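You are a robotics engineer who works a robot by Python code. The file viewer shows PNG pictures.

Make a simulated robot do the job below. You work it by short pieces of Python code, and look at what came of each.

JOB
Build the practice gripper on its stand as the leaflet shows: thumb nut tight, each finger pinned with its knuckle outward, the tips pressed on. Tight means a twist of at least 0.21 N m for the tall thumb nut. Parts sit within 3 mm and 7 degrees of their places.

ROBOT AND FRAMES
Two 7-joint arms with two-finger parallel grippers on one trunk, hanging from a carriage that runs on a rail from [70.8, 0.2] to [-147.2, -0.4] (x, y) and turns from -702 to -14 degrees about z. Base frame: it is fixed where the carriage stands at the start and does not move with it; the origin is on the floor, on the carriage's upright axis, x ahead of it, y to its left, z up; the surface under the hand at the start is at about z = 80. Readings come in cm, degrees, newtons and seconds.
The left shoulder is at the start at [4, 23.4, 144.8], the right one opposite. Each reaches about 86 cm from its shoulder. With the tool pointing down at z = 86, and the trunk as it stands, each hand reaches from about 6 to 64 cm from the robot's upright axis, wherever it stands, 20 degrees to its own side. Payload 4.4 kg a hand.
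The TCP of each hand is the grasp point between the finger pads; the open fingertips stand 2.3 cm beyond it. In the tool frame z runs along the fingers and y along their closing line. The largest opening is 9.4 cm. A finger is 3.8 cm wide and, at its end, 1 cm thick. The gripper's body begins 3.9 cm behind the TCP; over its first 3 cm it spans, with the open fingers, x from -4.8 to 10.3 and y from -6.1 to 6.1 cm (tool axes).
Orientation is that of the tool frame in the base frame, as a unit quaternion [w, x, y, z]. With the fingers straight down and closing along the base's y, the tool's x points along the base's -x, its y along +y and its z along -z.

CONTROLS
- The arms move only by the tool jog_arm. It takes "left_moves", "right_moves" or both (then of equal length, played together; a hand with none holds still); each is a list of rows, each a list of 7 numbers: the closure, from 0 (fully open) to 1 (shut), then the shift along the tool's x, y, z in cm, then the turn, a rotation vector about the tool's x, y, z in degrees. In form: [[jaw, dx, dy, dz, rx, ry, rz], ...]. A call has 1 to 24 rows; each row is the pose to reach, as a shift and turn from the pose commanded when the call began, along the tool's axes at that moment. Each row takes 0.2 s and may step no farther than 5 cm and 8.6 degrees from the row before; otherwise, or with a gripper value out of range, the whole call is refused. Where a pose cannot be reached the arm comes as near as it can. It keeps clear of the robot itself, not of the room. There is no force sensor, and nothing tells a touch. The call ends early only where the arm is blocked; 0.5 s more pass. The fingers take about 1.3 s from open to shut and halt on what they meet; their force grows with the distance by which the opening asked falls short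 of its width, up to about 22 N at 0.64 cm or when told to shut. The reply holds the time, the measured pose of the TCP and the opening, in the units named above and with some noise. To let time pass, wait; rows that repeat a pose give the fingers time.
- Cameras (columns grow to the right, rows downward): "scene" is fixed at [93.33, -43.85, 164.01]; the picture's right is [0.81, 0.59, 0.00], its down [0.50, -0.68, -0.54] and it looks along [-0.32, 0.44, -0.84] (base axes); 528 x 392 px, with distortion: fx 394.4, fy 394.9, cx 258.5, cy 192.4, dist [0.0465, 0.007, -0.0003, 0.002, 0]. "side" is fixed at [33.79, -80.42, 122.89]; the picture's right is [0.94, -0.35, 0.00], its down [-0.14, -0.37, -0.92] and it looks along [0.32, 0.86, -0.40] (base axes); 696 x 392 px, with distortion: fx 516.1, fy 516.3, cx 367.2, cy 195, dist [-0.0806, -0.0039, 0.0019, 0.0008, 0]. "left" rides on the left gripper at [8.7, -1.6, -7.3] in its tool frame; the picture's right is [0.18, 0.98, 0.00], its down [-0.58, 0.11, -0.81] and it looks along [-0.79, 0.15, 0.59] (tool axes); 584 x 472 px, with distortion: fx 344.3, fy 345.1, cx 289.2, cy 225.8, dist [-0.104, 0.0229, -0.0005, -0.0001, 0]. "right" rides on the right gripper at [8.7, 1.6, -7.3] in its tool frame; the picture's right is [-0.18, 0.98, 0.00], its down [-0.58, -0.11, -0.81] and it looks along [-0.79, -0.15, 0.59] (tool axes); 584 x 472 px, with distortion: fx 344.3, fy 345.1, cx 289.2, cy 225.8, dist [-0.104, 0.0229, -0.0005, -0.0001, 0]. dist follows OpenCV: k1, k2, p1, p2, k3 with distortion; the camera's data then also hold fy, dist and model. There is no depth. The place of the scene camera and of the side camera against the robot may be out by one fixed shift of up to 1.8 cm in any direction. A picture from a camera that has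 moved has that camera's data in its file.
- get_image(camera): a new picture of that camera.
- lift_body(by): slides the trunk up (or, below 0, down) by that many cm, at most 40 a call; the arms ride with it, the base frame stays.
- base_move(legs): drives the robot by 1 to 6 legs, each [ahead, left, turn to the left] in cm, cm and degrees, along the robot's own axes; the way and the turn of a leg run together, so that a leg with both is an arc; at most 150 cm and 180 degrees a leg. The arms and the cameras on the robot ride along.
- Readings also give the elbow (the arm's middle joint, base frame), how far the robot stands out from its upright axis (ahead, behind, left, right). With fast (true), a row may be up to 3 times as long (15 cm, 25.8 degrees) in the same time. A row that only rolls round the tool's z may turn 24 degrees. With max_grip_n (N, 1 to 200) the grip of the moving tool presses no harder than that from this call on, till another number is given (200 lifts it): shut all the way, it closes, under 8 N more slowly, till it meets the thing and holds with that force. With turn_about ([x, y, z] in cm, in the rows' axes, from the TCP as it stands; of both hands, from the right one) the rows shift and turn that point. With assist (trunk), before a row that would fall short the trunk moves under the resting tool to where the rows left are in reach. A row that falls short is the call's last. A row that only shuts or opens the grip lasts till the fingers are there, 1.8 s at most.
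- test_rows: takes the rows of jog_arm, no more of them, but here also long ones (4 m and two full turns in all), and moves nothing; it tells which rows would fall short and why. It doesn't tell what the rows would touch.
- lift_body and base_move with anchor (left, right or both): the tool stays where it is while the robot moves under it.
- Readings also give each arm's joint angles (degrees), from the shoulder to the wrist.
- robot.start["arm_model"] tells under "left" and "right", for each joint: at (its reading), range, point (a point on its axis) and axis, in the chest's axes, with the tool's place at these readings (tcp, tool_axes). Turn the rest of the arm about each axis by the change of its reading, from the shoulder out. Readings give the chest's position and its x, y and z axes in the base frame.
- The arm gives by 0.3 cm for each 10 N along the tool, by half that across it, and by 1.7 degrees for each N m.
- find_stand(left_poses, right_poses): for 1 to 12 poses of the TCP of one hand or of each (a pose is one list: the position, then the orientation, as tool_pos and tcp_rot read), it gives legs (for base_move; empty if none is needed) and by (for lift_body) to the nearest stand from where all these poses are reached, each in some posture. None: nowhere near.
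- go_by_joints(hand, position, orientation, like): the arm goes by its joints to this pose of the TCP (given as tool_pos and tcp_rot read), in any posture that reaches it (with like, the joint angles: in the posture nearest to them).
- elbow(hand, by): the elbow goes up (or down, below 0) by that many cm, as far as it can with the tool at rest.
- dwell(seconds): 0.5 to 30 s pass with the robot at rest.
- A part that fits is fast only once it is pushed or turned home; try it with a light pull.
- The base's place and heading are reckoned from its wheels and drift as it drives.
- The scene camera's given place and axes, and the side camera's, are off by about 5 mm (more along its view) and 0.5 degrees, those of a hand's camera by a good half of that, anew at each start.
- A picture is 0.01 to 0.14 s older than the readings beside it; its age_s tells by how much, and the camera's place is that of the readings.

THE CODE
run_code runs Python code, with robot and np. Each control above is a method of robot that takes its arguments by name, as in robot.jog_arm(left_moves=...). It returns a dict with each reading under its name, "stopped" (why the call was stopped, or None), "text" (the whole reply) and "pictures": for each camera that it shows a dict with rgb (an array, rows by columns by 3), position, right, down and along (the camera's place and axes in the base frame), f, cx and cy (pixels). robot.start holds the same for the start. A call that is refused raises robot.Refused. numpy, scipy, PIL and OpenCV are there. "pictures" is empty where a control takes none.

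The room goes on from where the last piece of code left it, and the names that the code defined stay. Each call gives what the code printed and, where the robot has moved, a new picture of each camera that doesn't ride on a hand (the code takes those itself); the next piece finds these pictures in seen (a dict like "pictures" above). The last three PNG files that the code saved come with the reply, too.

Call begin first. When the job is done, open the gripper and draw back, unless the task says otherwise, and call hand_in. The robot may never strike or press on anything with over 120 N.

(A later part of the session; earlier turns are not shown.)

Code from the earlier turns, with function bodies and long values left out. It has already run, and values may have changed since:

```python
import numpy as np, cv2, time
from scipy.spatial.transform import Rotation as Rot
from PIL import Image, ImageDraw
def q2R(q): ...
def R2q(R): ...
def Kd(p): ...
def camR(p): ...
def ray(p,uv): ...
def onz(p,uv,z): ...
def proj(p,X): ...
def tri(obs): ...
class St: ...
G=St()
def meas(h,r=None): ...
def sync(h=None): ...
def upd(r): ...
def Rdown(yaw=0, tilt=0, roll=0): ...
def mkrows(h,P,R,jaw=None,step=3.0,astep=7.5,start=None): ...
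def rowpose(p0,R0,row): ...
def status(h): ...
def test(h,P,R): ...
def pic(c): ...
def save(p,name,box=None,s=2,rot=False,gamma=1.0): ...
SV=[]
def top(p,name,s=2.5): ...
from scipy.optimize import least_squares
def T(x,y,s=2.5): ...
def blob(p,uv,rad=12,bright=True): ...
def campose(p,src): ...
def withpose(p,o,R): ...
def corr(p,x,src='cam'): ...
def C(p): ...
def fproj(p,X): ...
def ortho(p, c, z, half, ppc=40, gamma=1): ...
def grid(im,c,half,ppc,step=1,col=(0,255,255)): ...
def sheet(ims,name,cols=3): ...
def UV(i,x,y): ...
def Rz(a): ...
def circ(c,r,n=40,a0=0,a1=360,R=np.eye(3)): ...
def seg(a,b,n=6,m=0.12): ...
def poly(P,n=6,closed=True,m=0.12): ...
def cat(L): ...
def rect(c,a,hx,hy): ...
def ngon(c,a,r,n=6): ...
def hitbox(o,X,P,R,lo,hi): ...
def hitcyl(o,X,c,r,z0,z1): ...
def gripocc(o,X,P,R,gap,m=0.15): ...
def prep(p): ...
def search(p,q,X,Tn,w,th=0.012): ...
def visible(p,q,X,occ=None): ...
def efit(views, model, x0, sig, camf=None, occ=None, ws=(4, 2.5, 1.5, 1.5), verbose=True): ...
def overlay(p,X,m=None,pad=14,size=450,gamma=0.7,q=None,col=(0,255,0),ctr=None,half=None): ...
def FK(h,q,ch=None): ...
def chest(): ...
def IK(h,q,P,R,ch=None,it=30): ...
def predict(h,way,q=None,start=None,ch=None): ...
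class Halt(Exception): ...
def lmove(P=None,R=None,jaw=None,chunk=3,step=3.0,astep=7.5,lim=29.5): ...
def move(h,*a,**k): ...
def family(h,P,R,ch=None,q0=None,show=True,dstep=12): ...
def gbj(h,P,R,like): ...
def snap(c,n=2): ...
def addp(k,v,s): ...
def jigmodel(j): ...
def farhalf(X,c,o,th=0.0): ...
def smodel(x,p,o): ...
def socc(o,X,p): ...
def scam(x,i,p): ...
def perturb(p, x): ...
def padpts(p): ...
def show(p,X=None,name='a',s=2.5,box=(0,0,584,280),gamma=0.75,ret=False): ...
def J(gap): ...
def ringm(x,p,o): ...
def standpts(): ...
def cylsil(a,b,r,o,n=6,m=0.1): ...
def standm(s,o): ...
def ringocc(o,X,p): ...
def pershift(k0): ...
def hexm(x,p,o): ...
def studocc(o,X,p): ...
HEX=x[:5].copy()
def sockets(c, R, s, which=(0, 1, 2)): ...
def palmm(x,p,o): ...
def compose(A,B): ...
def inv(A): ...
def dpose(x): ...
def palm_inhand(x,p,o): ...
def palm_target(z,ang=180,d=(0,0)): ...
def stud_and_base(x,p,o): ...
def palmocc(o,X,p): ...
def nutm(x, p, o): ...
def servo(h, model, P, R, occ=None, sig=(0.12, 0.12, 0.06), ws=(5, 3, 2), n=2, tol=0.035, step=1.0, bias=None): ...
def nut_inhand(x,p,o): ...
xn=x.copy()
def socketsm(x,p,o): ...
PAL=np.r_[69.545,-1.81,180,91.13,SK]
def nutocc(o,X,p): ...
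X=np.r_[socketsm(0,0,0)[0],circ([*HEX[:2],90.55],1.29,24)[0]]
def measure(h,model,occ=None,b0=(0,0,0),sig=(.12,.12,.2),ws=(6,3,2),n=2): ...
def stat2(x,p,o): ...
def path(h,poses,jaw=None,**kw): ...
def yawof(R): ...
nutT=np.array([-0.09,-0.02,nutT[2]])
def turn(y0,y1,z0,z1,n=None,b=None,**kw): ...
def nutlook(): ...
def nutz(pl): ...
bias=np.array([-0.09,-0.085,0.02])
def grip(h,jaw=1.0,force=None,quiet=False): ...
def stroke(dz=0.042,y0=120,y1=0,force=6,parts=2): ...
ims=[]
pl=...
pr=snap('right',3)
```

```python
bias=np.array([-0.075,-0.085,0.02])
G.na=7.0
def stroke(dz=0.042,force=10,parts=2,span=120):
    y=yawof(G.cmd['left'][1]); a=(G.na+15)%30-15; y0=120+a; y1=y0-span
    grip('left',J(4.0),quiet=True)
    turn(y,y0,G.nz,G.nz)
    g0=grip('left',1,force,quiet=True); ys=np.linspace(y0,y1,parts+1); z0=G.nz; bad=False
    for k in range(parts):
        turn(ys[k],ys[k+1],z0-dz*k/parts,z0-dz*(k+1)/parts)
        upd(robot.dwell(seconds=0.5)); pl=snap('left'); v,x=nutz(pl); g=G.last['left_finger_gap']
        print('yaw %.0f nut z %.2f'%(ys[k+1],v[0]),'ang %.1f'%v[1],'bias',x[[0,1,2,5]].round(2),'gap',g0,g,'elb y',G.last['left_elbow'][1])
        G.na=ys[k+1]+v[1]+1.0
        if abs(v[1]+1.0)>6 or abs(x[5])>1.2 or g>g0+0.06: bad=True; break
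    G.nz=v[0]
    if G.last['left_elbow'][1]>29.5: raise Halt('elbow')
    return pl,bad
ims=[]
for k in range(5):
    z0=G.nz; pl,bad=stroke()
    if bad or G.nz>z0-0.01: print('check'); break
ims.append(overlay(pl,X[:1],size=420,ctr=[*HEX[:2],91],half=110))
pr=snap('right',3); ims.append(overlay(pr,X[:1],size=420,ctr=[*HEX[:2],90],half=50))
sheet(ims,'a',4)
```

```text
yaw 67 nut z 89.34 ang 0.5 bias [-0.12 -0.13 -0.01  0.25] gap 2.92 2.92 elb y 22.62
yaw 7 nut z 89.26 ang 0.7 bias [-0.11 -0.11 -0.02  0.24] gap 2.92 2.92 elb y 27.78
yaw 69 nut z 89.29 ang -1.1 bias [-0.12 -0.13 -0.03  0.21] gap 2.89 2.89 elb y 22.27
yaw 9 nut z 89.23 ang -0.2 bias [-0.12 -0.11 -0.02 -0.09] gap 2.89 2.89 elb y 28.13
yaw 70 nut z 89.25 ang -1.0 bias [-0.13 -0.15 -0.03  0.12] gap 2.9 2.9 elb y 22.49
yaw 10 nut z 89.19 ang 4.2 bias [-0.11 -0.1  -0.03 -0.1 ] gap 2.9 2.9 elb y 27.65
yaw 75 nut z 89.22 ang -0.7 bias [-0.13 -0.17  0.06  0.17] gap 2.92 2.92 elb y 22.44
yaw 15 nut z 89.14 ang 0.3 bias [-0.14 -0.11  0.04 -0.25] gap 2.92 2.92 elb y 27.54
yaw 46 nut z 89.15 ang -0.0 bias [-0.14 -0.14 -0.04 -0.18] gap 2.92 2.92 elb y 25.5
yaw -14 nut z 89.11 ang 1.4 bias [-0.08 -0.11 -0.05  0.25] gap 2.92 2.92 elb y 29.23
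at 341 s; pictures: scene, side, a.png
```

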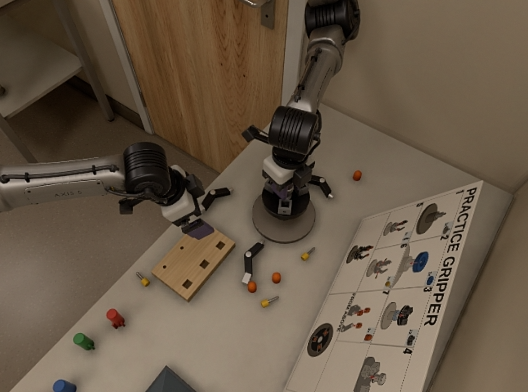

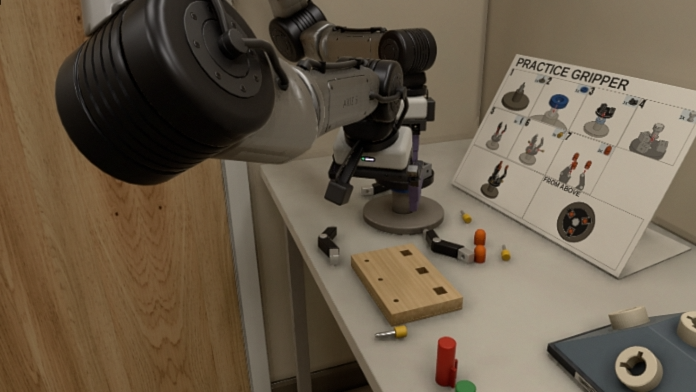

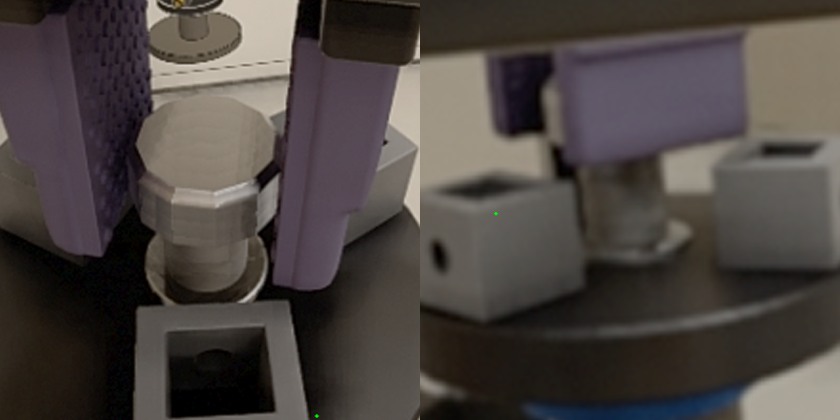

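```python
bias=np.array([-0.09,-0.10,-0.03])
def stroke(dz=0.042,force=10,parts=2,span=120):
    y=yawof(G.cmd['left'][1]); a=(G.na+10)%30-10; y0=120+a; y1=max(y0-span,-5)
    grip('left',J(4.0),quiet=True)
    turn(y,y0,G.nz,G.nz)
    g0=grip('left',1,force,quiet=True); ys=np.linspace(y0,y1,parts+1); z0=G.nz; bad=False
    for k in range(parts):
        turn(ys[k],ys[k+1],z0-dz*k/parts,z0-dz*(k+1)/parts)
        upd(robot.dwell(seconds=0.5)); pl=snap('left'); v,x=nutz(pl); g=G.last['left_finger_gap']
        print('yaw %.0f nut z %.2f'%(ys[k+1],v[0]),'ang %.1f'%v[1],'bias',x[[0,1,2,5]].round(2),'gap',g0,g,'elb y',G.last['left_elbow'][1])
        G.na=ys[k+1]+v[1]
        if abs(v[1])>6 or abs(x[5])>1.0 or g>g0+0.05: bad=True; break
    G.nz=v[0]
    if G.last['left_elbow'][1]>29.8: raise Halt('elbow')
    return pl,bad
G.nz=89.12
ims=[]
for k in range(5):
    z0=G.nz; pl,bad=stroke(parts=4)
    if bad: print('check'); break
ims.append(overlay(pl,X[:1],size=420,ctr=[*HEX[:2],91],half=110))
pr=snap('right',3); ims.append(overlay(pr,X[:1],size=420,ctr=[*HEX[:2],90],half=50))
sheet(ims,'a',4)
```

```text
yaw 108 nut z 89.17 ang -6.4 bias [-0.12 -0.2   0.    0.24] gap 2.94 2.94 elb y 18.21
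check
at 351 s; pictures: scene, side, a.png
```

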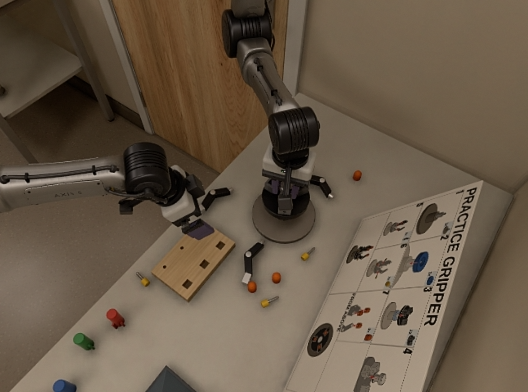

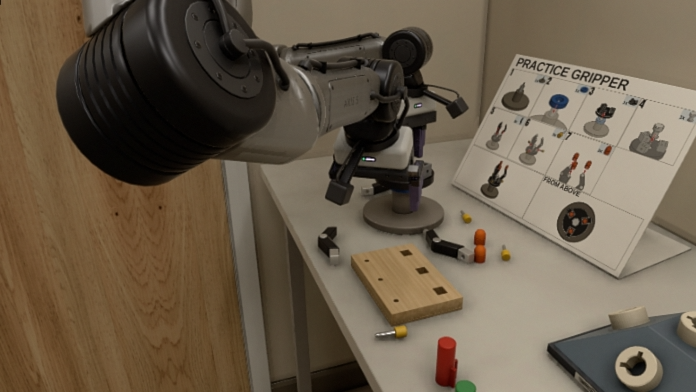

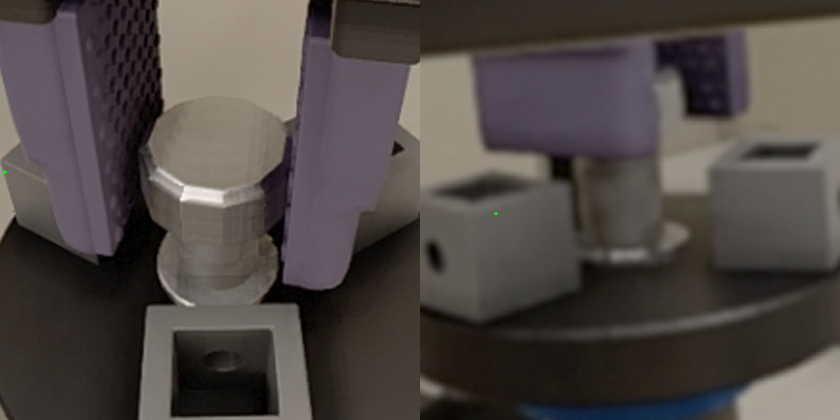

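```python
def nutz(pl):
    x,sd=efit([pl],socketsm,np.r_[bias,0,0,0],[.12,.12,.2,0,0,1],lambda x,i,p:perturb(p,x),nutocc,ws=(6,3,2),verbose=False)
    q=perturb(pl,x); y=yawof(pl['cmd'][1]); lat=pl['cmd'][1][:,1]
    def m(v,p,o):
        c=np.r_[HEX[:2],v[0]+3.745]+lat*v[2]; a=poly(ngon(c,y+15+v[1],1.316,12),5,m=.1); b=circ(c-[0,0,3.745],1.33,40)
        X,Tn=cat([a,b]); return X,Tn,np.r_[~farhalf(a[0],c,o,0.6),~farhalf(b[0],c,o,-0.1)&farhalf(b[0],c,o,-0.8)]
    v,_=efit([pl],m,[G.nz,0,0],[.2,15,.1],lambda x,i,p:q,ws=(4,2,1.5),verbose=False)
    return v,x
print(nutz(pl))
def stroke(dz=0.042,force=10,parts=2,span=120):
    y=yawof(G.cmd['left'][1]); a=(G.na+10)%30-10; y0=120+a; y1=max(y0-span,-5)
    grip('left',J(4.0),quiet=True)
    turn(y,y0,G.nz,G.nz)
    g0=grip('left',1,force,quiet=True); ys=np.linspace(y0,y1,parts+1); z0=G.nz; bad=False; out=[]
    for k in range(parts):
        turn(ys[k],ys[k+1],z0-dz*k/parts,z0-dz*(k+1)/parts)
        upd(robot.dwell(seconds=0.5)); pl=snap('left'); v,x=nutz(pl); g=G.last['left_finger_gap']; out.append(v[0])
        print('yaw %.0f nut z %.2f'%(ys[k+1],v[0]),'ang %.1f'%v[1],'bias',x[[0,1,2,5]].round(2),'gap',g0,g,'elb y',G.last['left_elbow'][1])
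        G.na=ys[k+1]+v[1]
        if v[1]>6 or abs(x[5])>1.0 or g>g0+0.04: bad=True; break
    G.nz=float(np.mean(out))-dz/2*0.75
    if G.last['left_elbow'][1]>29.8: raise Halt('elbow')
    return pl,bad
G.nz=89.12; G.na=108+nutz(pl)[0][1]
ims=[]
for k in range(5):
    z0=G.nz; pl,bad=stroke(parts=4)
    if bad: print('check'); break
ims.append(overlay(pl,X[:1],size=420,ctr=[*HEX[:2],91],half=110))
pr=snap('right',3); ims.append(overlay(pr,X[:1],size=420,ctr=[*HEX[:2],90],half=50))
sheet(ims,'a',4)
```

```text
(array([89.152, -2.325,  0.056]), array([-0.117, -0.199,  0.003,  0.   ,  0.   ,  0.243]))
yaw 105 nut z 89.12 ang 1.5 bias [-0.15 -0.2  -0.    0.89] gap 2.91 2.91 elb y 18.79
yaw 75 nut z 89.10 ang 1.9 bias [-0.14 -0.16 -0.01  0.07] gap 2.91 2.91 elb y 22.46
yaw 45 nut z 89.07 ang 2.4 bias [-0.16 -0.15 -0.01 -0.07] gap 2.91 2.91 elb y 25.69
yaw 15 nut z 89.07 ang -0.7 bias [ 0.   -0.09  0.01  0.35] gap 2.91 2.9 elb y 27.73
yaw 104 nut z 89.09 ang 7.3 bias [-0.15 -0.16 -0.06  0.82] gap 2.88 2.88 elb y 18.95
check
at 370 s; pictures: scene, side, a.png
```

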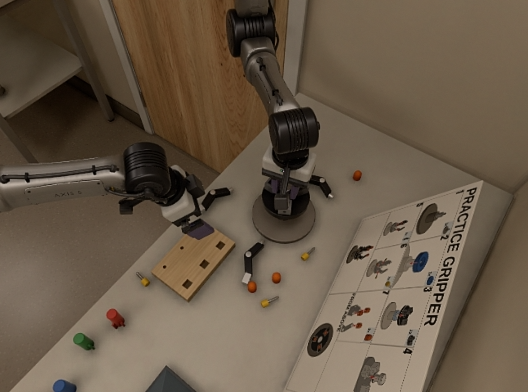

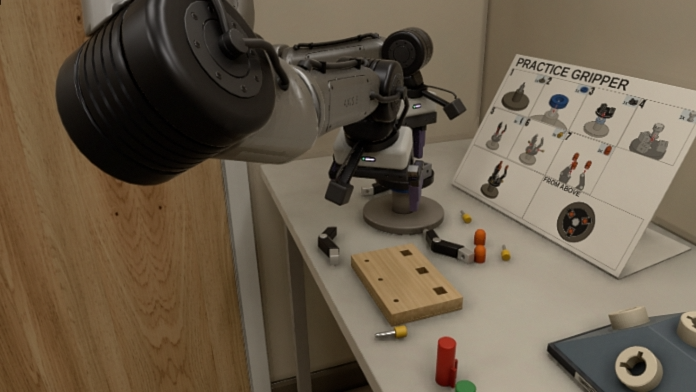

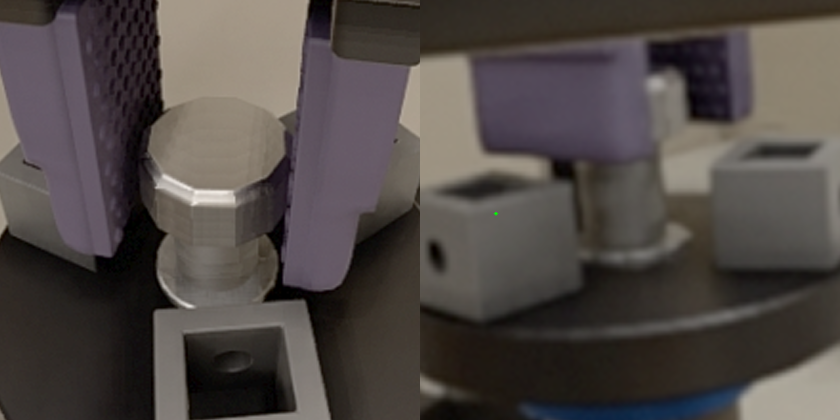

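```python
def run(ys,g0,dz=0.042):
    z0=G.nz; out=[]; bad=False
    for k in range(len(ys)-1):
        turn(ys[k],ys[k+1],z0-dz*(ys[0]-ys[k])/120,z0-dz*(ys[0]-ys[k+1])/120)
        upd(robot.dwell(seconds=0.5)); pl=snap('left'); v,x=nutz(pl); g=G.last['left_finger_gap']; out.append(v[0]-dz*(ys[k+1]-ys[-1])/120)
        print('yaw %.0f nut z %.2f'%(ys[k+1],v[0]),'ang %.1f'%v[1],'bias',x[[0,1,2,5]].round(2),'gap',g0,g,'elb y',G.last['left_elbow'][1])
        G.na=ys[k+1]
        if abs(x[5])>1.3 or g>g0+0.035: bad=True; break
    G.nz=float(np.mean(out))
    if G.last['left_elbow'][1]>29.8: raise Halt('elbow')
    return pl,bad
def stroke(force=10,ys=(0,20,45,70,95,120)):
    y=yawof(G.cmd['left'][1]); a=(G.na+10)%30-10; y0=120+a
    grip('left',J(4.0),quiet=True); turn(y,y0,G.nz,G.nz)
    g0=grip('left',1,force,quiet=True)
    return run([y0-d for d in ys],g0)
G.nz=89.06
pl,bad=run([104,84,59,34,14],2.88)
for k in range(4):
    if bad: print('check'); break
    pl,bad=stroke()
pr=snap('right',3)
sheet([overlay(pl,X[:1],size=420,ctr=[*HEX[:2],91],half=110),overlay(pr,X[:1],size=420,ctr=[*HEX[:2],90],half=50)],'a',4)
```

```text
yaw 84 nut z 89.11 ang -1.0 bias [-0.13 -0.15  0.01  0.12] gap 2.88 2.88 elb y 21.92
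yaw 59 nut z 89.08 ang -6.0 bias [-0.09 -0.06 -0.02  0.39] gap 2.88 2.88 elb y 24.67
yaw 34 nut z 89.07 ang -8.4 bias [-0.03 -0.05  0.08  0.26] gap 2.88 2.89 elb y 26.34
yaw 14 nut z 89.07 ang 6.7 bias [-0.   -0.09  0.07  0.23] gap 2.88 2.89 elb y 27.79
yaw 114 nut z 89.13 ang -3.3 bias [-0.07 -0.22  0.03  0.3 ] gap 2.91 2.91 elb y 18.13
yaw 89 nut z 89.11 ang -6.0 bias [-0.12 -0.13  0.04  0.64] gap 2.91 2.91 elb y 20.91
yaw 64 nut z 89.08 ang -2.9 bias [-0.09 -0.04  0.02  0.29] gap 2.91 2.91 elb y 24.15
yaw 39 nut z 89.06 ang 5.9 bias [-0.02 -0.03  0.    0.37] gap 2.91 2.91 elb y 26.48
yaw 14 nut z 89.08 ang 6.6 bias [-0.03 -0.1   0.02  0.66] gap 2.91 2.92 elb y 28.0
yaw 114 nut z 89.14 ang -3.4 bias [-0.06 -0.2  -0.    0.36] gap 2.92 2.91 elb y 17.0
yaw 89 nut z 89.12 ang -6.8 bias [-0.12 -0.19 -0.01  0.75] gap 2.92 2.91 elb y 20.31
yaw 64 nut z 89.08 ang -3.7 bias [-0.1  -0.06 -0.03  0.57] gap 2.92 2.92 elb y 23.38
yaw 39 nut z 89.08 ang 5.9 bias [-0.04 -0.05 -0.01  0.89] gap 2.92 2.92 elb y 25.83
yaw 14 nut z 89.08 ang 6.5 bias [-0.   -0.09 -0.01  0.72] gap 2.92 2.89 elb y 27.64
yaw 114 nut z 89.13 ang -4.3 bias [-0.06 -0.22  0.03  0.51] gap 2.92 2.89 elb y 16.91
yaw 89 nut z 89.12 ang -6.6 bias [-0.12 -0.18  0.07  0.64] gap 2.92 2.89 elb y 20.24
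yaw 64 nut z 89.09 ang -1.6 bias [-0.09 -0.04 -0.01  0.76] gap 2.92 2.93 elb y 23.57
yaw 39 nut z 89.08 ang 7.1 bias [-0.04 -0.06  0.01  0.62] gap 2.92 2.91 elb y 26.07
yaw 14 nut z 89.08 ang 5.9 bias [ 0.03 -0.08  0.01  0.97] gap 2.92 2.91 elb y 27.46
yaw 114 nut z 89.14 ang -4.3 bias [-0.09 -0.16  0.02  0.65] gap 2.92 2.92 elb y 17.24
yaw 89 nut z 89.13 ang -6.4 bias [-0.12 -0.15  0.03  0.94] gap 2.92 2.92 elb y 20.41
yaw 64 nut z 89.09 ang 0.1 bias [-0.09 -0.05 -0.01  0.97] gap 2.92 2.92 elb y 23.63
yaw 39 nut z 89.08 ang 8.1 bias [-0.03 -0.05  0.    0.85] gap 2.92 2.93 elb y 25.69
yaw 14 nut z 89.08 ang 5.4 bias [ 0.05 -0.07  0.01  0.89] gap 2.92 2.93 elb y 27.94
at 436 s; pictures: scene, side, a.png
```

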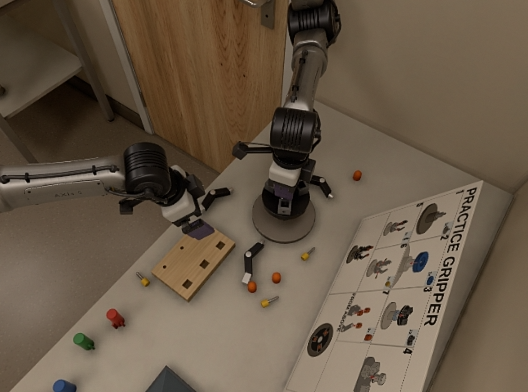

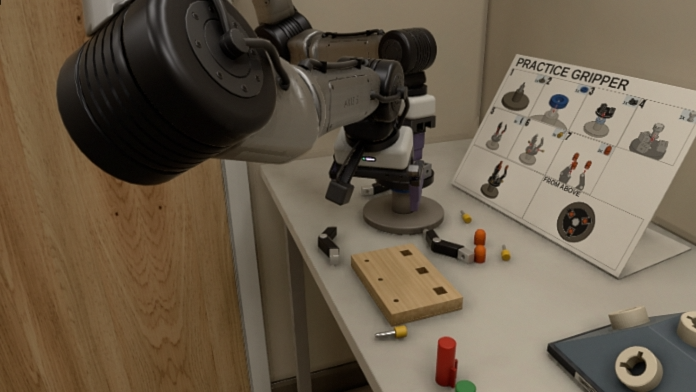

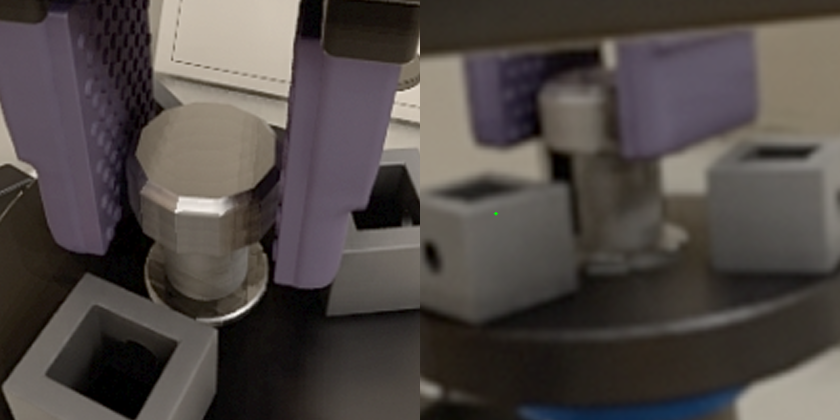

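```python
G.nz=89.08; nutT=np.array([0.0,0.0,nutT[2]]); bias=np.array([-0.05,-0.08,0.0])
grip('left',J(4.0))
turn(14,30,G.nz,G.nz); turn(30,20,G.nz,G.nz); upd(robot.dwell(seconds=0.5))
REF={}
pl,x,sd=measure('left',socketsm,nutocc,bias); print(x,sd); REF[20]=pl
show(pl,None,'a',s=2.5)
Image.fromarray(grid(ortho(pl,HEX[:2],G.nz+3.745,2,150,0.9),HEX[:2],2,150,0.5)).save('b.png')
```

```text
grip left gap 4.01
[-0.069 -0.043 -0.049] [0.013 0.011 0.024]
at 439 s; pictures: scene, side, a.png, b.png
```

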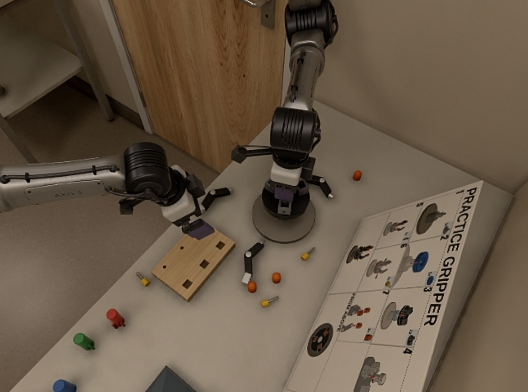

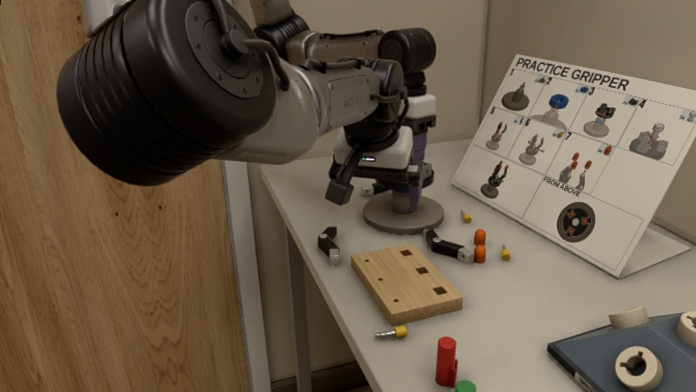

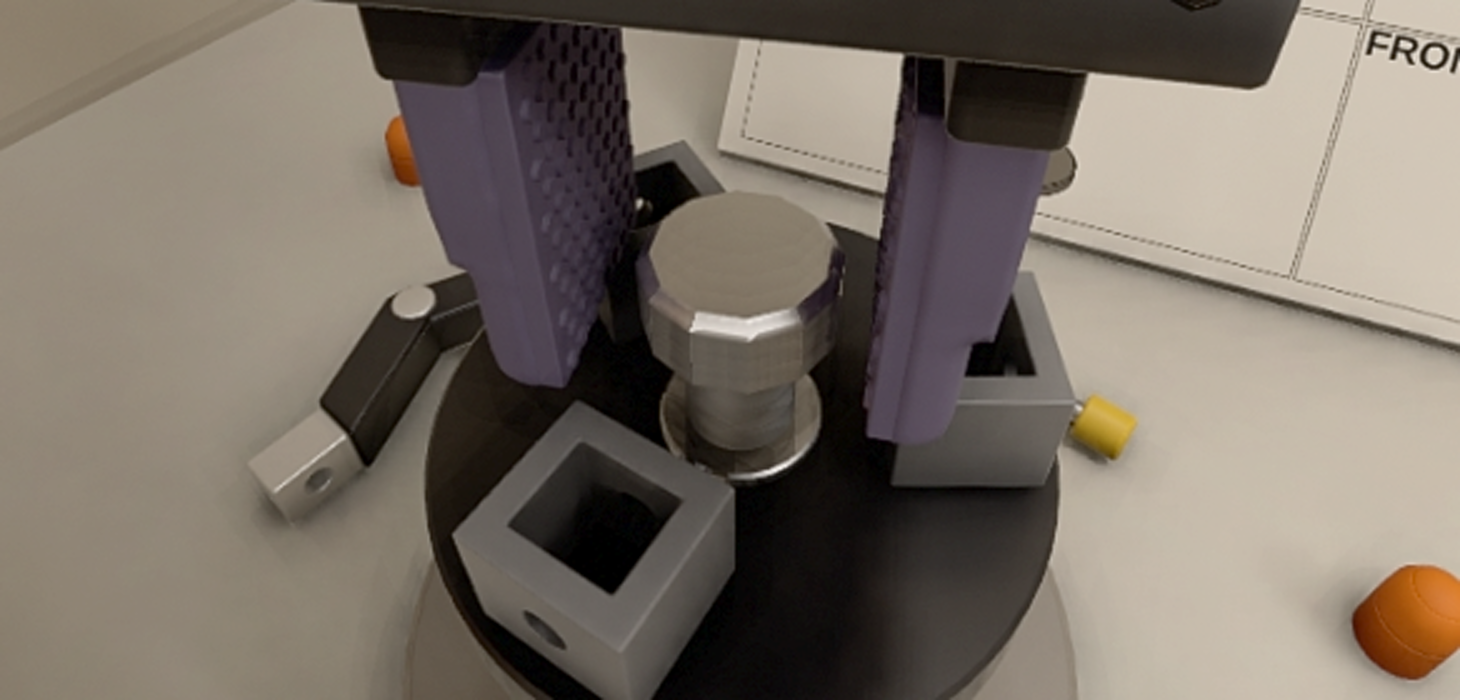

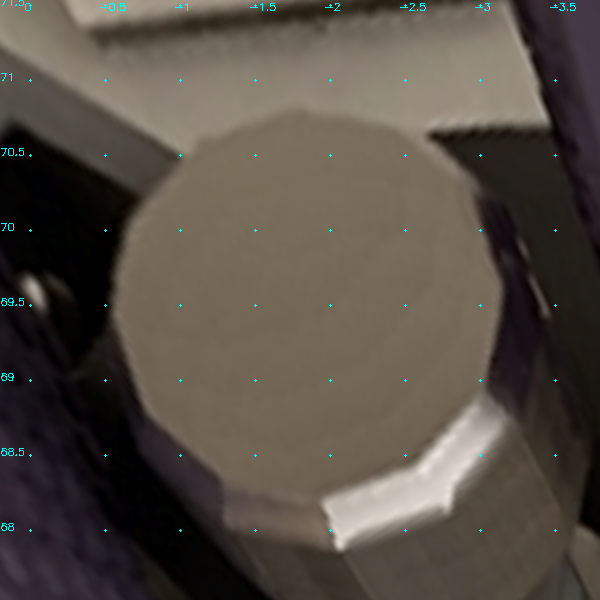

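```python
LEAF=(np.array([85.3,8.28,80.5]),np.cross(np.array([91.761,-33.154,82.105])-[85.954,7.518,82.205],np.array([100.977,10.085,107.752])-[85.954,7.518,82.205]))
def depthpts(q,uvs):
    out=[]
    for uv in uvs:
        o,v=ray(q,tuple(map(float,uv))); t1=(81.2-o[2])/v[2] if v[2]<0 else 1e9; t2=((LEAF[0]-o)@LEAF[1])/(v@LEAF[1])
        t=t2 if (0<t2<t1 and (o+v*t2)[1]<9) else min(t1,60); out.append(o+v*t)
    return np.array(out)
def relfit(p):
    return efit([p],socketsm,np.r_[bias,0,0,0.7],[.12,.12,.12,0,0,3],lambda x,i,p:perturb(p,x),nutocc,ws=(6,3,2),verbose=False)[0]
def lag(ref,p):
    ref={k:v for k,v in ref.items() if k!='fix'}; q=C(ref)
    g0=cv2.cvtColor(ref['rgb'],cv2.COLOR_RGB2GRAY); g1=cv2.cvtColor(p['rgb'],cv2.COLOR_RGB2GRAY)
    g1=np.clip(g1*(g0[:260].mean()/g1[:260].mean()),0,255).astype(np.uint8)
    m=np.zeros(g0.shape,np.uint8); m[8:235,8:140]=1; m[8:235,440:576]=1; m[205:245,255:320]=1; m[8:190,418:576]=1
    pts=cv2.goodFeaturesToTrack(g0,80,0.02,5,mask=m); p1,st,er=cv2.calcOpticalFlowPyrLK(g0,g1,pts,None,winSize=(13,13),maxLevel=2)
    ok=st[:,0]==1; a=pts[ok,0]; b=p1[ok,0]; X=depthpts(q,a); xr=relfit(ref); xl=relfit(p); dt=(xl-xr)[:3]
    s=least_squares(lambda x:np.r_[(fproj(perturb(ref,x),X)-b).ravel()/0.15,(x[:3]-dt)/0.015,x[3:5]/0.15],np.r_[dt,0,0,0],loss='soft_l1')
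    return s.x,(xl-xr)[5],xl[5],len(a)
YS=[20,18,16,14,12,10,8,6,4,2,0]
for a,b in zip(YS[:-1],YS[1:]):
    turn(a,b,G.nz,G.nz); upd(robot.dwell(seconds=0.5)); REF[b]=snap('left')
turn(0,30,G.nz,G.nz); turn(30,20,G.nz,G.nz); upd(robot.dwell(seconds=0.5))
p=snap('left'); print('open',lag(REF[20],p))
grip('left',1,200); p=snap('left'); print('shut',lag(REF[20],p))
LD={}
for a,b in zip(YS[:-1],YS[1:]):
    turn(a,b,G.nz,G.nz); upd(robot.dwell(seconds=0.5)); p=snap('left'); LD[b]=p; x,dr,rel,n=lag(REF[b],p)
    print(b,x.round(3),'torque %.2f'%(x[5]/1.7),'palm turn %.2f'%(x[5]-dr),'n',n,'gap',G.last['left_finger_gap'])
    if x[5]/1.7>0.33 or abs(x[5]-dr)>1.5: break
sheet([overlay(q,X[:1],size=420,ctr=[*HEX[:2],91],half=110) for q in (REF[b],p)],'a')
```

```text
open (array([ 0.074, -0.017,  0.021, -0.001,  0.146,  0.022]), np.float64(-0.006579690163577845), np.float64(0.8788082109015636), 66)
grip left gap 2.87
shut (array([ 0.097, -0.027,  0.021, -0.045,  0.197,  0.093]), np.float64(0.05095761066115101), np.float64(0.9363455117262924), 66)
18 [ 0.041  0.034  0.03  -0.008  0.179  0.308] torque 0.18 palm turn -0.02 n 64 gap 2.87
16 [0.038 0.026 0.025 0.008 0.137 0.325] torque 0.19 palm turn -0.04 n 54 gap 2.87
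14 [ 0.017  0.04   0.032 -0.025  0.1    0.335] torque 0.20 palm turn -0.11 n 55 gap 2.87
12 [0.008 0.023 0.02  0.024 0.045 0.171] torque 0.10 palm turn -0.07 n 75 gap 2.87
10 [-0.004  0.026  0.025 -0.019  0.043  0.425] torque 0.25 palm turn -0.20 n 64 gap 2.87
8 [ 0.008  0.017  0.018 -0.03   0.058  0.413] torque 0.24 palm turn -0.28 n 67 gap 2.87
6 [ 0.014  0.003  0.034 -0.042  0.083  0.271] torque 0.16 palm turn -0.39 n 79 gap 2.87
4 [ 0.004 -0.004  0.033 -0.023  0.044  0.373] torque 0.22 palm turn -0.44 n 76 gap 2.87
2 [-0.017 -0.006  0.042 -0.093 -0.003  0.243] torque 0.14 palm turn -0.26 n 78 gap 2.87
0 [-0.012 -0.024  0.043 -0.063  0.024  0.356] torque 0.21 palm turn -0.34 n 38 gap 2.87
at 463 s; pictures: scene, side, a.png
```

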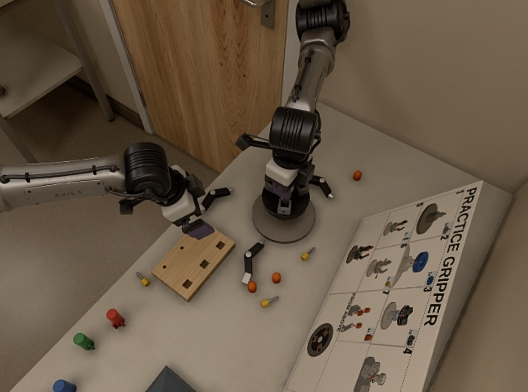

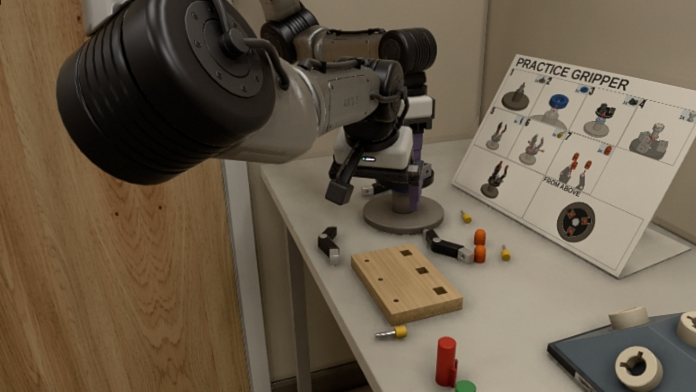

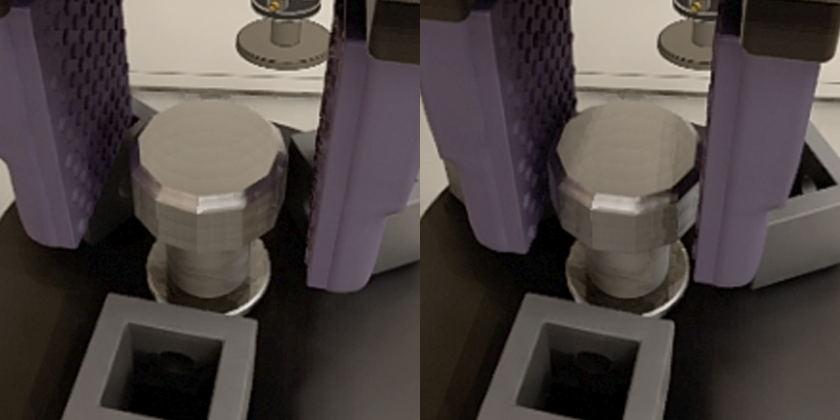

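```python
def nutang(p):
    p={k:v for k,v in p.items() if k!='fix'}; x=relfit(p); q=perturb(p,np.r_[x[:5],0]); y=yawof(p['cmd'][1])
    th=np.arange(y+180-62,y+180+42,0.5); g=cv2.GaussianBlur(p['rgb'].astype(np.float32).mean(2),(0,0),0.5); s=0
    for r,dz in[(1.40,-0.08),(1.47,-0.3),(1.47,-0.5),(1.47,-0.7),(1.47,-0.9)]:
        X=np.stack([HEX[0]+r*np.cos(np.radians(th)),HEX[1]+r*np.sin(np.radians(th)),np.full(len(th),G.nz+3.745+dz)],1); uv=fproj(q,X).astype(np.float32)
        v=cv2.remap(g,uv[:,:1],uv[:,1:],cv2.INTER_CUBIC)[:,0]; d=np.abs(np.gradient(np.log(v+10))); d=np.minimum(d,np.percentile(d,95)); d-=d.mean()
        s+=(d*np.hanning(len(d))**.5*np.exp(12j*np.radians(th))).sum()/ (np.abs(d).sum()+1e-9)
    return np.degrees(np.angle(s))/12%30
print([round(nutang(REF[y]),1) for y in YS]); print([round(nutang(LD[y]),1) for y in YS[1:]])
grip('left',J(4.0))
YS=list(range(30,-6,-5)); REF={}; LD={}
turn(0,40,G.nz,G.nz); y=40
for b in YS:
    turn(y,b,G.nz,G.nz); y=b; upd(robot.dwell(seconds=0.5)); REF[b]=snap('left')
print('nut',[round(nutang(REF[y]),1) for y in YS])
turn(y,40,G.nz,G.nz); turn(40,30,G.nz,G.nz); upd(robot.dwell(seconds=0.5))
grip('left',1,200); p=snap('left'); print('shut',lag(REF[30],p)[0])
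for a,b in zip(YS[:-1],YS[1:]):
    turn(a,b,G.nz,G.nz); upd(robot.dwell(seconds=0.5)); p=snap('left'); LD[b]=p; x,dr,rel,n=lag(REF[b],p)
    print(b,x.round(3),'torque %.2f'%(x[5]/1.7),'palm turn %.2f'%(x[5]-dr),'n',n,'gap',G.last['left_finger_gap'],'nut %.1f'%nutang(p))
    if x[5]/1.7>0.38 or abs(x[5]-dr)>1.5: break
```

```text
[np.float64(0.4), np.float64(0.7), np.float64(1.0), np.float64(0.9), np.float64(1.3), np.float64(1.6), np.float64(2.0), np.float64(2.3), np.float64(2.9), np.float64(2.1), np.float64(2.4)]
[np.float64(28.3), np.float64(26.2), np.float64(26.1), np.float64(25.7), np.float64(25.1), np.float64(22.3), np.float64(20.5), np.float64(19.6), np.float64(17.7), np.float64(16.0)]
grip left gap 3.98
nut [np.float64(13.6), np.float64(14.0), np.float64(13.5), np.float64(15.1), np.float64(15.0), np.float64(15.3), np.float64(14.2), np.float64(15.5)]
grip left gap 2.89
shut [ 0.036 -0.023 -0.021  0.094  0.053  0.054]
25 [ 0.033 -0.071  0.003  0.087 -0.015  0.488] torque 0.29 palm turn -0.06 n 50 gap 2.89 nut 14.5
20 [ 0.004 -0.008 -0.07   0.068 -0.043  0.181] torque 0.11 palm turn -0.16 n 68 gap 2.88 nut 14.5
15 [ 0.065 -0.043 -0.063  0.123 -0.173  0.496] torque 0.29 palm turn -0.07 n 73 gap 2.87 nut 11.9
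10 [-0.018 -0.07  -0.068  0.082 -0.302  0.398] torque 0.23 palm turn -0.27 n 69 gap 2.88 nut 7.3
5 [ 0.035 -0.112 -0.032  0.027 -0.267  0.222] torque 0.13 palm turn -0.34 n 78 gap 2.88 nut 4.2
0 [ 0.02  -0.045 -0.034 -0.08  -0.376  0.119] torque 0.07 palm turn -0.18 n 42 gap 2.88 nut 3.5
-5 [-0.033 -0.108 -0.008 -0.216 -0.38   0.045] torque 0.03 palm turn -0.40 n 58 gap 2.88 nut 3.5
at 486 s; pictures: scene, side
```

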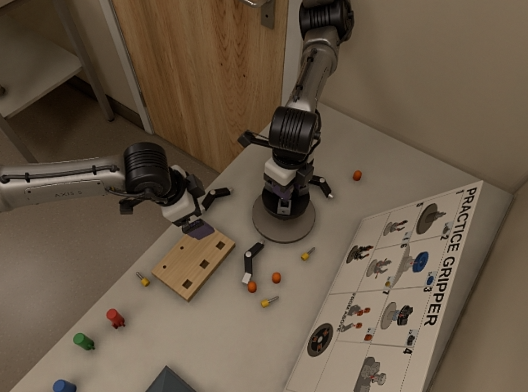

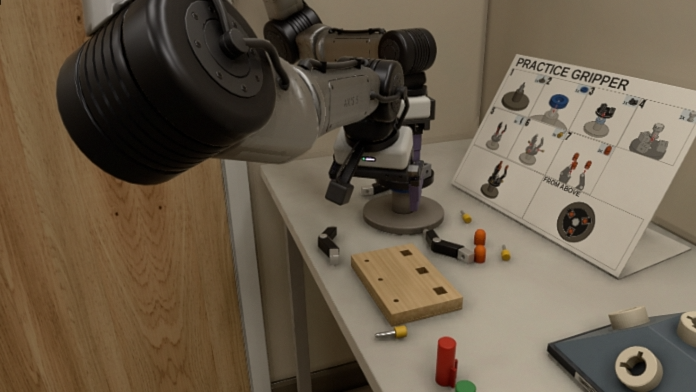

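```python
status('left')
bias=np.array([-0.05,-0.10,-0.03])
def tight(y0,y1,step=10,z=None):
    z=G.nz-0.1 if z is None else z
    y=yawof(G.cmd['left'][1]); grip('left',J(4.0),quiet=True); turn(y,y0,z,z); g=grip('left',1,200,quiet=True); out=[]
    p=snap('left'); out.append((y0,round(float(nutang(p)),1),g))
    for a in np.arange(y0,y1,-step):
        turn(a,a-step,z,z,n=3); upd(robot.dwell(seconds=0.5)); p=snap('left')
        out.append((int(a-step),round(float(nutang(p)),1),G.last['left_finger_gap']))
    print(out,'palm rel',relfit(p).round(2),'elb',G.last['left_elbow']); return p
for k in range(2): p=tight(78,8)
```

```text
left pos [69.66 -1.81 93.67] err [ 0.075 -0.096 -0.199] aerr [-0.12 -0.11  0.19] gap 2.88 q [10.3, 21.8, -49.0, 105.0, 21.9, -94.6, 66.2] elb [57.75, 28.7, 110.08] t 486.0
[(78, 3.9, 2.88), (68, 2.1, 2.88), (58, 0.9, 2.88), (48, 2.7, 2.88), (38, 1.7, 2.88), (28, 1.2, 2.88), (18, 2.1, 2.88), (8, 2.7, 2.88)] palm rel [-0.   -0.09 -0.01  0.    0.    2.47] elb [56.26, 28.06, 109.4]
[(78, 1.9, 2.85), (68, 0.1, 2.87), (58, 29.4, 2.86), (48, 0.7, 2.87), (38, 0.2, 2.87), (28, 29.0, 2.86), (18, 29.1, 2.87), (8, 0.6, 2.88)] palm rel [ 0.02 -0.08 -0.03  0.    0.    3.08] elb [56.06, 28.03, 109.76]
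at 516 s; pictures: scene, side
```

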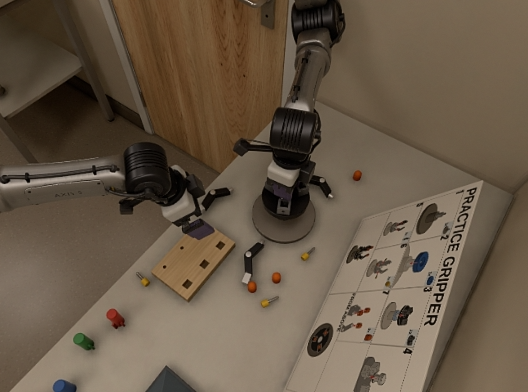

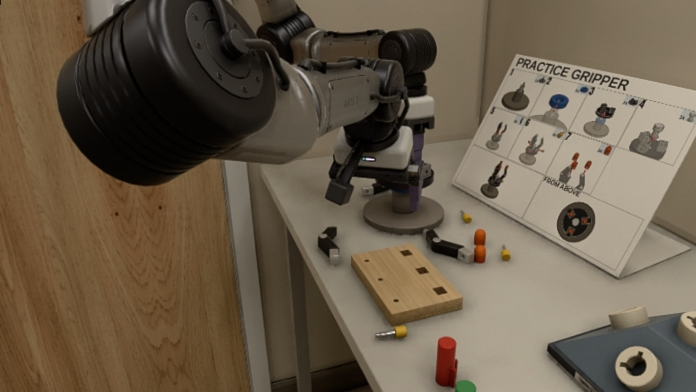

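```python
z=G.nz-0.1
grip('left',J(3.6),quiet=True); turn(8,70,z,z); y=70; res=[]
for k in range(6):
    grip('left',1,200,quiet=True)
    turn(y,y-7,z,z,n=2); y-=7
    pa=snap('left',1); qa=np.array(G.last['left_joint angles'])
    grip('left',J(3.6),quiet=True)
    pb=snap('left',1); qb=np.array(G.last['left_joint angles'])
    d=Rot.from_matrix(camR(pa)@camR(pb).T).as_rotvec(degrees=True)
    x=lag(pb,pa)[0]; res.append((d[2],x[5]))
    print(y,'cam reading',d.round(2),'picture',x.round(2),'dq',(qa-qb).round(1),'nut %.1f'%nutang(pb),'palm %.1f'%relfit(pb)[5])
print('twist N m',np.mean(res,0)/1.7)
```

```text
63 cam reading [0.   0.   0.05] picture [ 0.   -0.01 -0.    0.01  0.    0.86] dq [0.  0.  0.  0.  0.  0.  0.1] nut 28.1 palm 2.8
56 cam reading [-0.08  0.08  0.46] picture [-0.02 -0.01 -0.01  0.01 -0.03  1.17] dq [-0.1 -0.2  0.2  0.  -0.1 -0.1  0.4] nut 29.6 palm 2.9
49 cam reading [-0.   -0.    0.04] picture [ 0.01  0.01 -0.06  0.05 -0.15  0.64] dq [0. 0. 0. 0. 0. 0. 0.] nut 29.3 palm 3.0
42 cam reading [ 0.12 -0.05  0.76] picture [-0.01  0.02 -0.03 -0.02 -0.07  1.41] dq [-0.1 -0.1  0.2  0.  -0.2 -0.1  0.4] nut 27.4 palm 2.9
35 cam reading [-0.05  0.01  0.38] picture [ 0.01 -0.01 -0.01  0.07 -0.07  1.08] dq [ 0.  -0.1  0.1  0.  -0.1  0.   0.3] nut 27.4 palm 2.9
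28 cam reading [0.05 0.05 0.55] picture [ 0.02 -0.   -0.09 -0.02 -0.02  0.62] dq [-0.1 -0.1  0.1 -0.2 -0.1  0.2  0.4] nut 27.4 palm 2.8
twist N m [0.22  0.566]
at 541 s; pictures: scene, side
```

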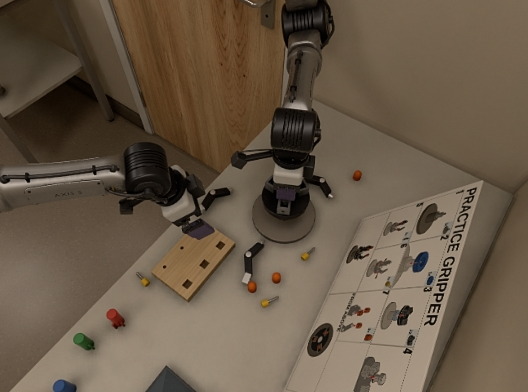

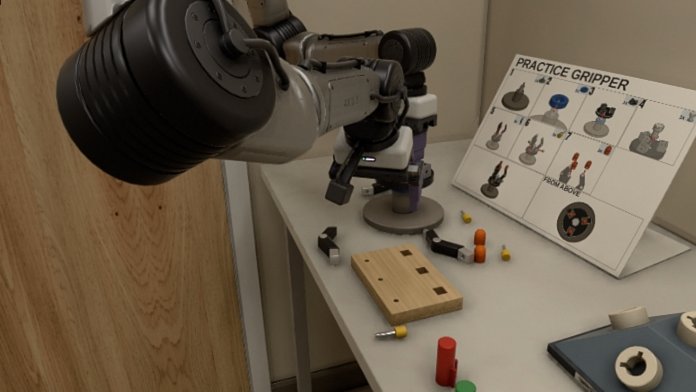

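```python
move('left',G.cmd['left'][0]+[0,0,4],step=1.5,jaw=0)
AV=[snap('left')]
lmove([69.5,-1.8,98],Rdown(90,-10)); AV.append(snap('left'))
lmove([70,7,93],Rdown(125,-10)); FV=[snap('left')]
lmove([72,9,91],Rdown(70,-15)); FV.append(snap('left'))
def nutonly(o,X,p): return hitcyl(o,X,HEX[:2],1.6,89,92.95)
x,sd=efit(AV,palmm,np.r_[PAL[:2],177,PAL[3:]],[.1,.1,2,.1,0,0,0,0,0],occ=nutonly,ws=(5,3,2)); print(x,sd); PAL=x.copy()
ims=[grid(ortho(p,(72,10.3),81.8,5.5,60,0.6),(72,10.3),5.5,60) for p in FV]
sheet(ims,'a',2)
```

```text
left pos [69.44 -1.59 97.74] err [-0.145  0.104 -0.059] aerr [ 0.03 -0.11  0.02] gap 9.41 q [5.5, 16.6, -39.3, 111.4, 16.8, -104.3, 91.9] elb [54.66, 26.97, 108.69] t 542.3
left pos [69.55 -1.72 97.99] err [ 0.05  0.08 -0.01] aerr [-0.23 -0.31  0.19] gap 9.41 q [-6.6, 2.0, -19.3, 114.1, 7.4, -100.5, 131.6] elb [45.09, 21.36, 107.11] t 545.9
left pos [69.89  6.97 92.82] err [-0.11 -0.03 -0.18] aerr [-0.17  0.13  0.1 ] gap 9.41 q [-16.5, -1.0, -4.0, 113.3, 3.3, -88.3, 149.0] elb [38.45, 22.74, 107.82] t 547.7
elbow lowered [44.47, 30.07, 108.44] [43.23, 27.42, 107.94]
elbow lowered [45.21, 29.51, 108.59] [43.83, 26.71, 107.73]
left pos [72.02  9.09 91.01] err [0.02 0.09 0.01] aerr [-0.12 -0.07 -0.04] gap 9.41 q [-11.1, 8.1, -3.7, 105.1, 22.2, -91.7, 96.5] elb [43.83, 26.71, 107.73] t 553.3
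n [106, 115] mad 0.267
[ 69.583  -1.792 177.234  91.106   3.615   1.248   1.351   0.738   0.836] [0.005 0.006 0.074 0.011 0.    0.    0.    0.    0.   ]
at 553 s; pictures: scene, side, a.png
```

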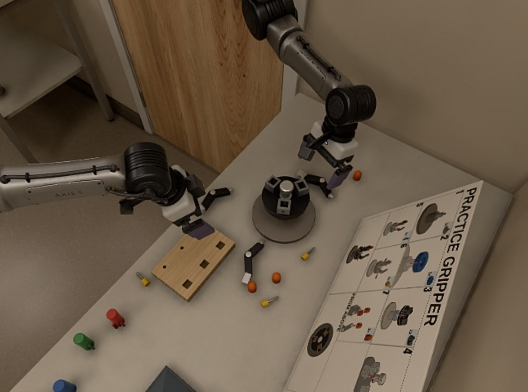

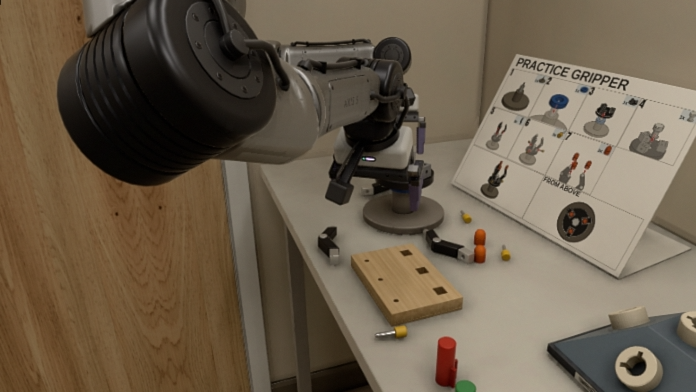

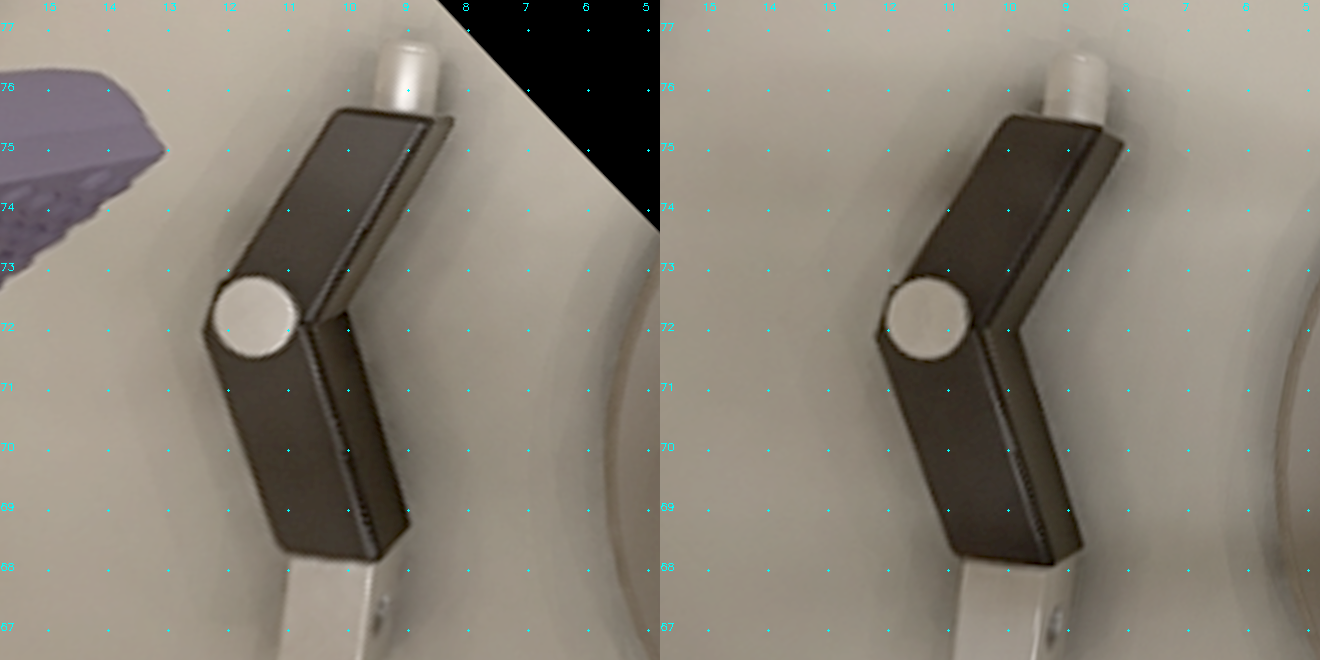

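```python
def prism(xz,hy):
    # convex polygon xz (ccw or cw) extruded along y ; returns edges [(a,b,n1,n2)], planes
    xz=np.array(xz,float); c=xz.mean(0); n=len(xz); N=[]
    for i in range(n):
        d=xz[(i+1)%n]-xz[i]; v=np.array([d[1],-d[0]]); v/=np.linalg.norm(v); v*=np.sign(v@(xz[i]-c)); N.append(np.array([v[0],0,v[1]]))
    P=lambda i,s: np.array([xz[i%n][0],s*hy,xz[i%n][1]]); E=[]
    for i in range(n):
        for s in(1,-1): E.append((P(i,s),P(i+1,s),N[i],np.array([0,s,0.])))
        E.append((P(i,1),P(i,-1),N[i],N[i-1]))
    PL=np.array([np.r_[N[i],N[i]@P(i,1)] for i in range(n)]+[[0,1,0,hy],[0,-1,0,hy]])
    return E,PL
def hitconvex(o,X,PL,shrink=0.04):
    d=X-o; den=d@PL[:,:3].T; num=(PL[:,3]-shrink)-PL[:,:3]@o; den=np.where(np.abs(den)<1e-9,1e-9,den); t=num/den
    tn=np.where(den<0,t,-1e9).max(1); tf=np.where(den>0,t,1e9).min(1); return (tn<tf)&(tn<1)&(tf>0)
FG=np.array([0.68,0.78,2.0,0.9,0.8,1.5,5.9,0.8,-0.15,9.45,0.72,0.66,0.97,0.5,1.3,1.0,0.3])
FGN='rx ry L0 ly w0 kx kz wk ex ez w1 dr dy pr pl hz hr'.split()
def fingerparts(g):
    rx,ry,L0,ly,w0,kx,kz,wk,ex,ez,w1=g[:11]
    return [prism([(-rx,0),(rx,0),(rx,L0),(-rx,L0)],ry),prism([(-w0,L0),(w0,L0),(kx+wk,kz),(kx-wk,kz)],ly),prism([(kx-wk,kz),(kx+wk,kz),(ex+w1,ez),(ex-w1,ez)],ly)]
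RY=Rot.from_euler('x',90,degrees=True).as_matrix(); RX=Rot.from_euler('y',90,degrees=True).as_matrix()
_fc={}
def fingerlocal(g,ol,key=None):
    parts=fingerparts(g); L=[];M=[]
    for k,(E,PL) in enumerate(parts):
        for a,b,n1,n2 in E:
            if abs(a[2]-b[2])<1e-6 and (abs(a[2]-g[6])<1e-6 or (k==0 and a[2]>1)): continue
            f1=n1@(ol-a)>0; f2=n2@(ol-a)>0; n=6 if np.linalg.norm(b-a)>3 else 4
            use=(f1!=f2) or (f1 and f2 and (k==0 or (k==1 and abs(a[2]-b[2])<1e-6)))
            L.append(seg(a,b,n,0.2)); M.append(np.full(n,use))
    for s in(1,-1):
        L.append(circ([g[5],s*g[12],g[6]],g[11],14,R=RY)); M.append(np.full(14,s*ol[1]/np.linalg.norm(ol-[g[5],0,g[6]])>0.25))
        L.append(circ([s*g[0],0,g[15]],g[16],8,R=RX)); M.append(np.full(8,s*ol[0]/np.linalg.norm(ol)>0.35))
    L.append(cylsil([g[8],0,g[9]+.1],[g[8],0,g[9]+g[14]-.2],g[13],ol,4)); M.append(np.ones(8,bool))
    l=circ([g[8],0,g[9]+g[14]],g[13]-0.1,12); L.append(l); M.append(farhalf(l[0],[g[8],0],ol,0.4) if ol[2]>g[9]+g[14] else ~farhalf(l[0],[g[8],0],ol,-0.4))
    X,Tn=cat(L); m=np.concatenate(M)
    for E,PL in parts: m&=~hitconvex(ol,X,PL)
    return X,Tn,m
def fingerm(Tf,o,g=None):
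    P,R=Tf; X,Tn,m=fingerlocal(FG if g is None else g,R.T@(o-P)); return P+X@R.T,Tn@R.T,m
def lying(kn,ang,side):
    a=Rz(ang)@[1,0,0]; n=Rz(ang+90*side)@[1,0,0]; R=np.stack([n,np.cross(a,n),a],1)
    return np.r_[kn,81.03]-R@[FG[5],0,FG[6]],R
sheet([grid(ortho(SV[i],c,81.8,6.5,45,0.6),c,6.5,45) for i,c in((4,(52.8,-8)),(10,(52.8,-8)),(7,(70.5,-16)),(15,(70.5,-16)))],'a',4)
```

```text
at 553 s; pictures: none, as the robot has not moved
```

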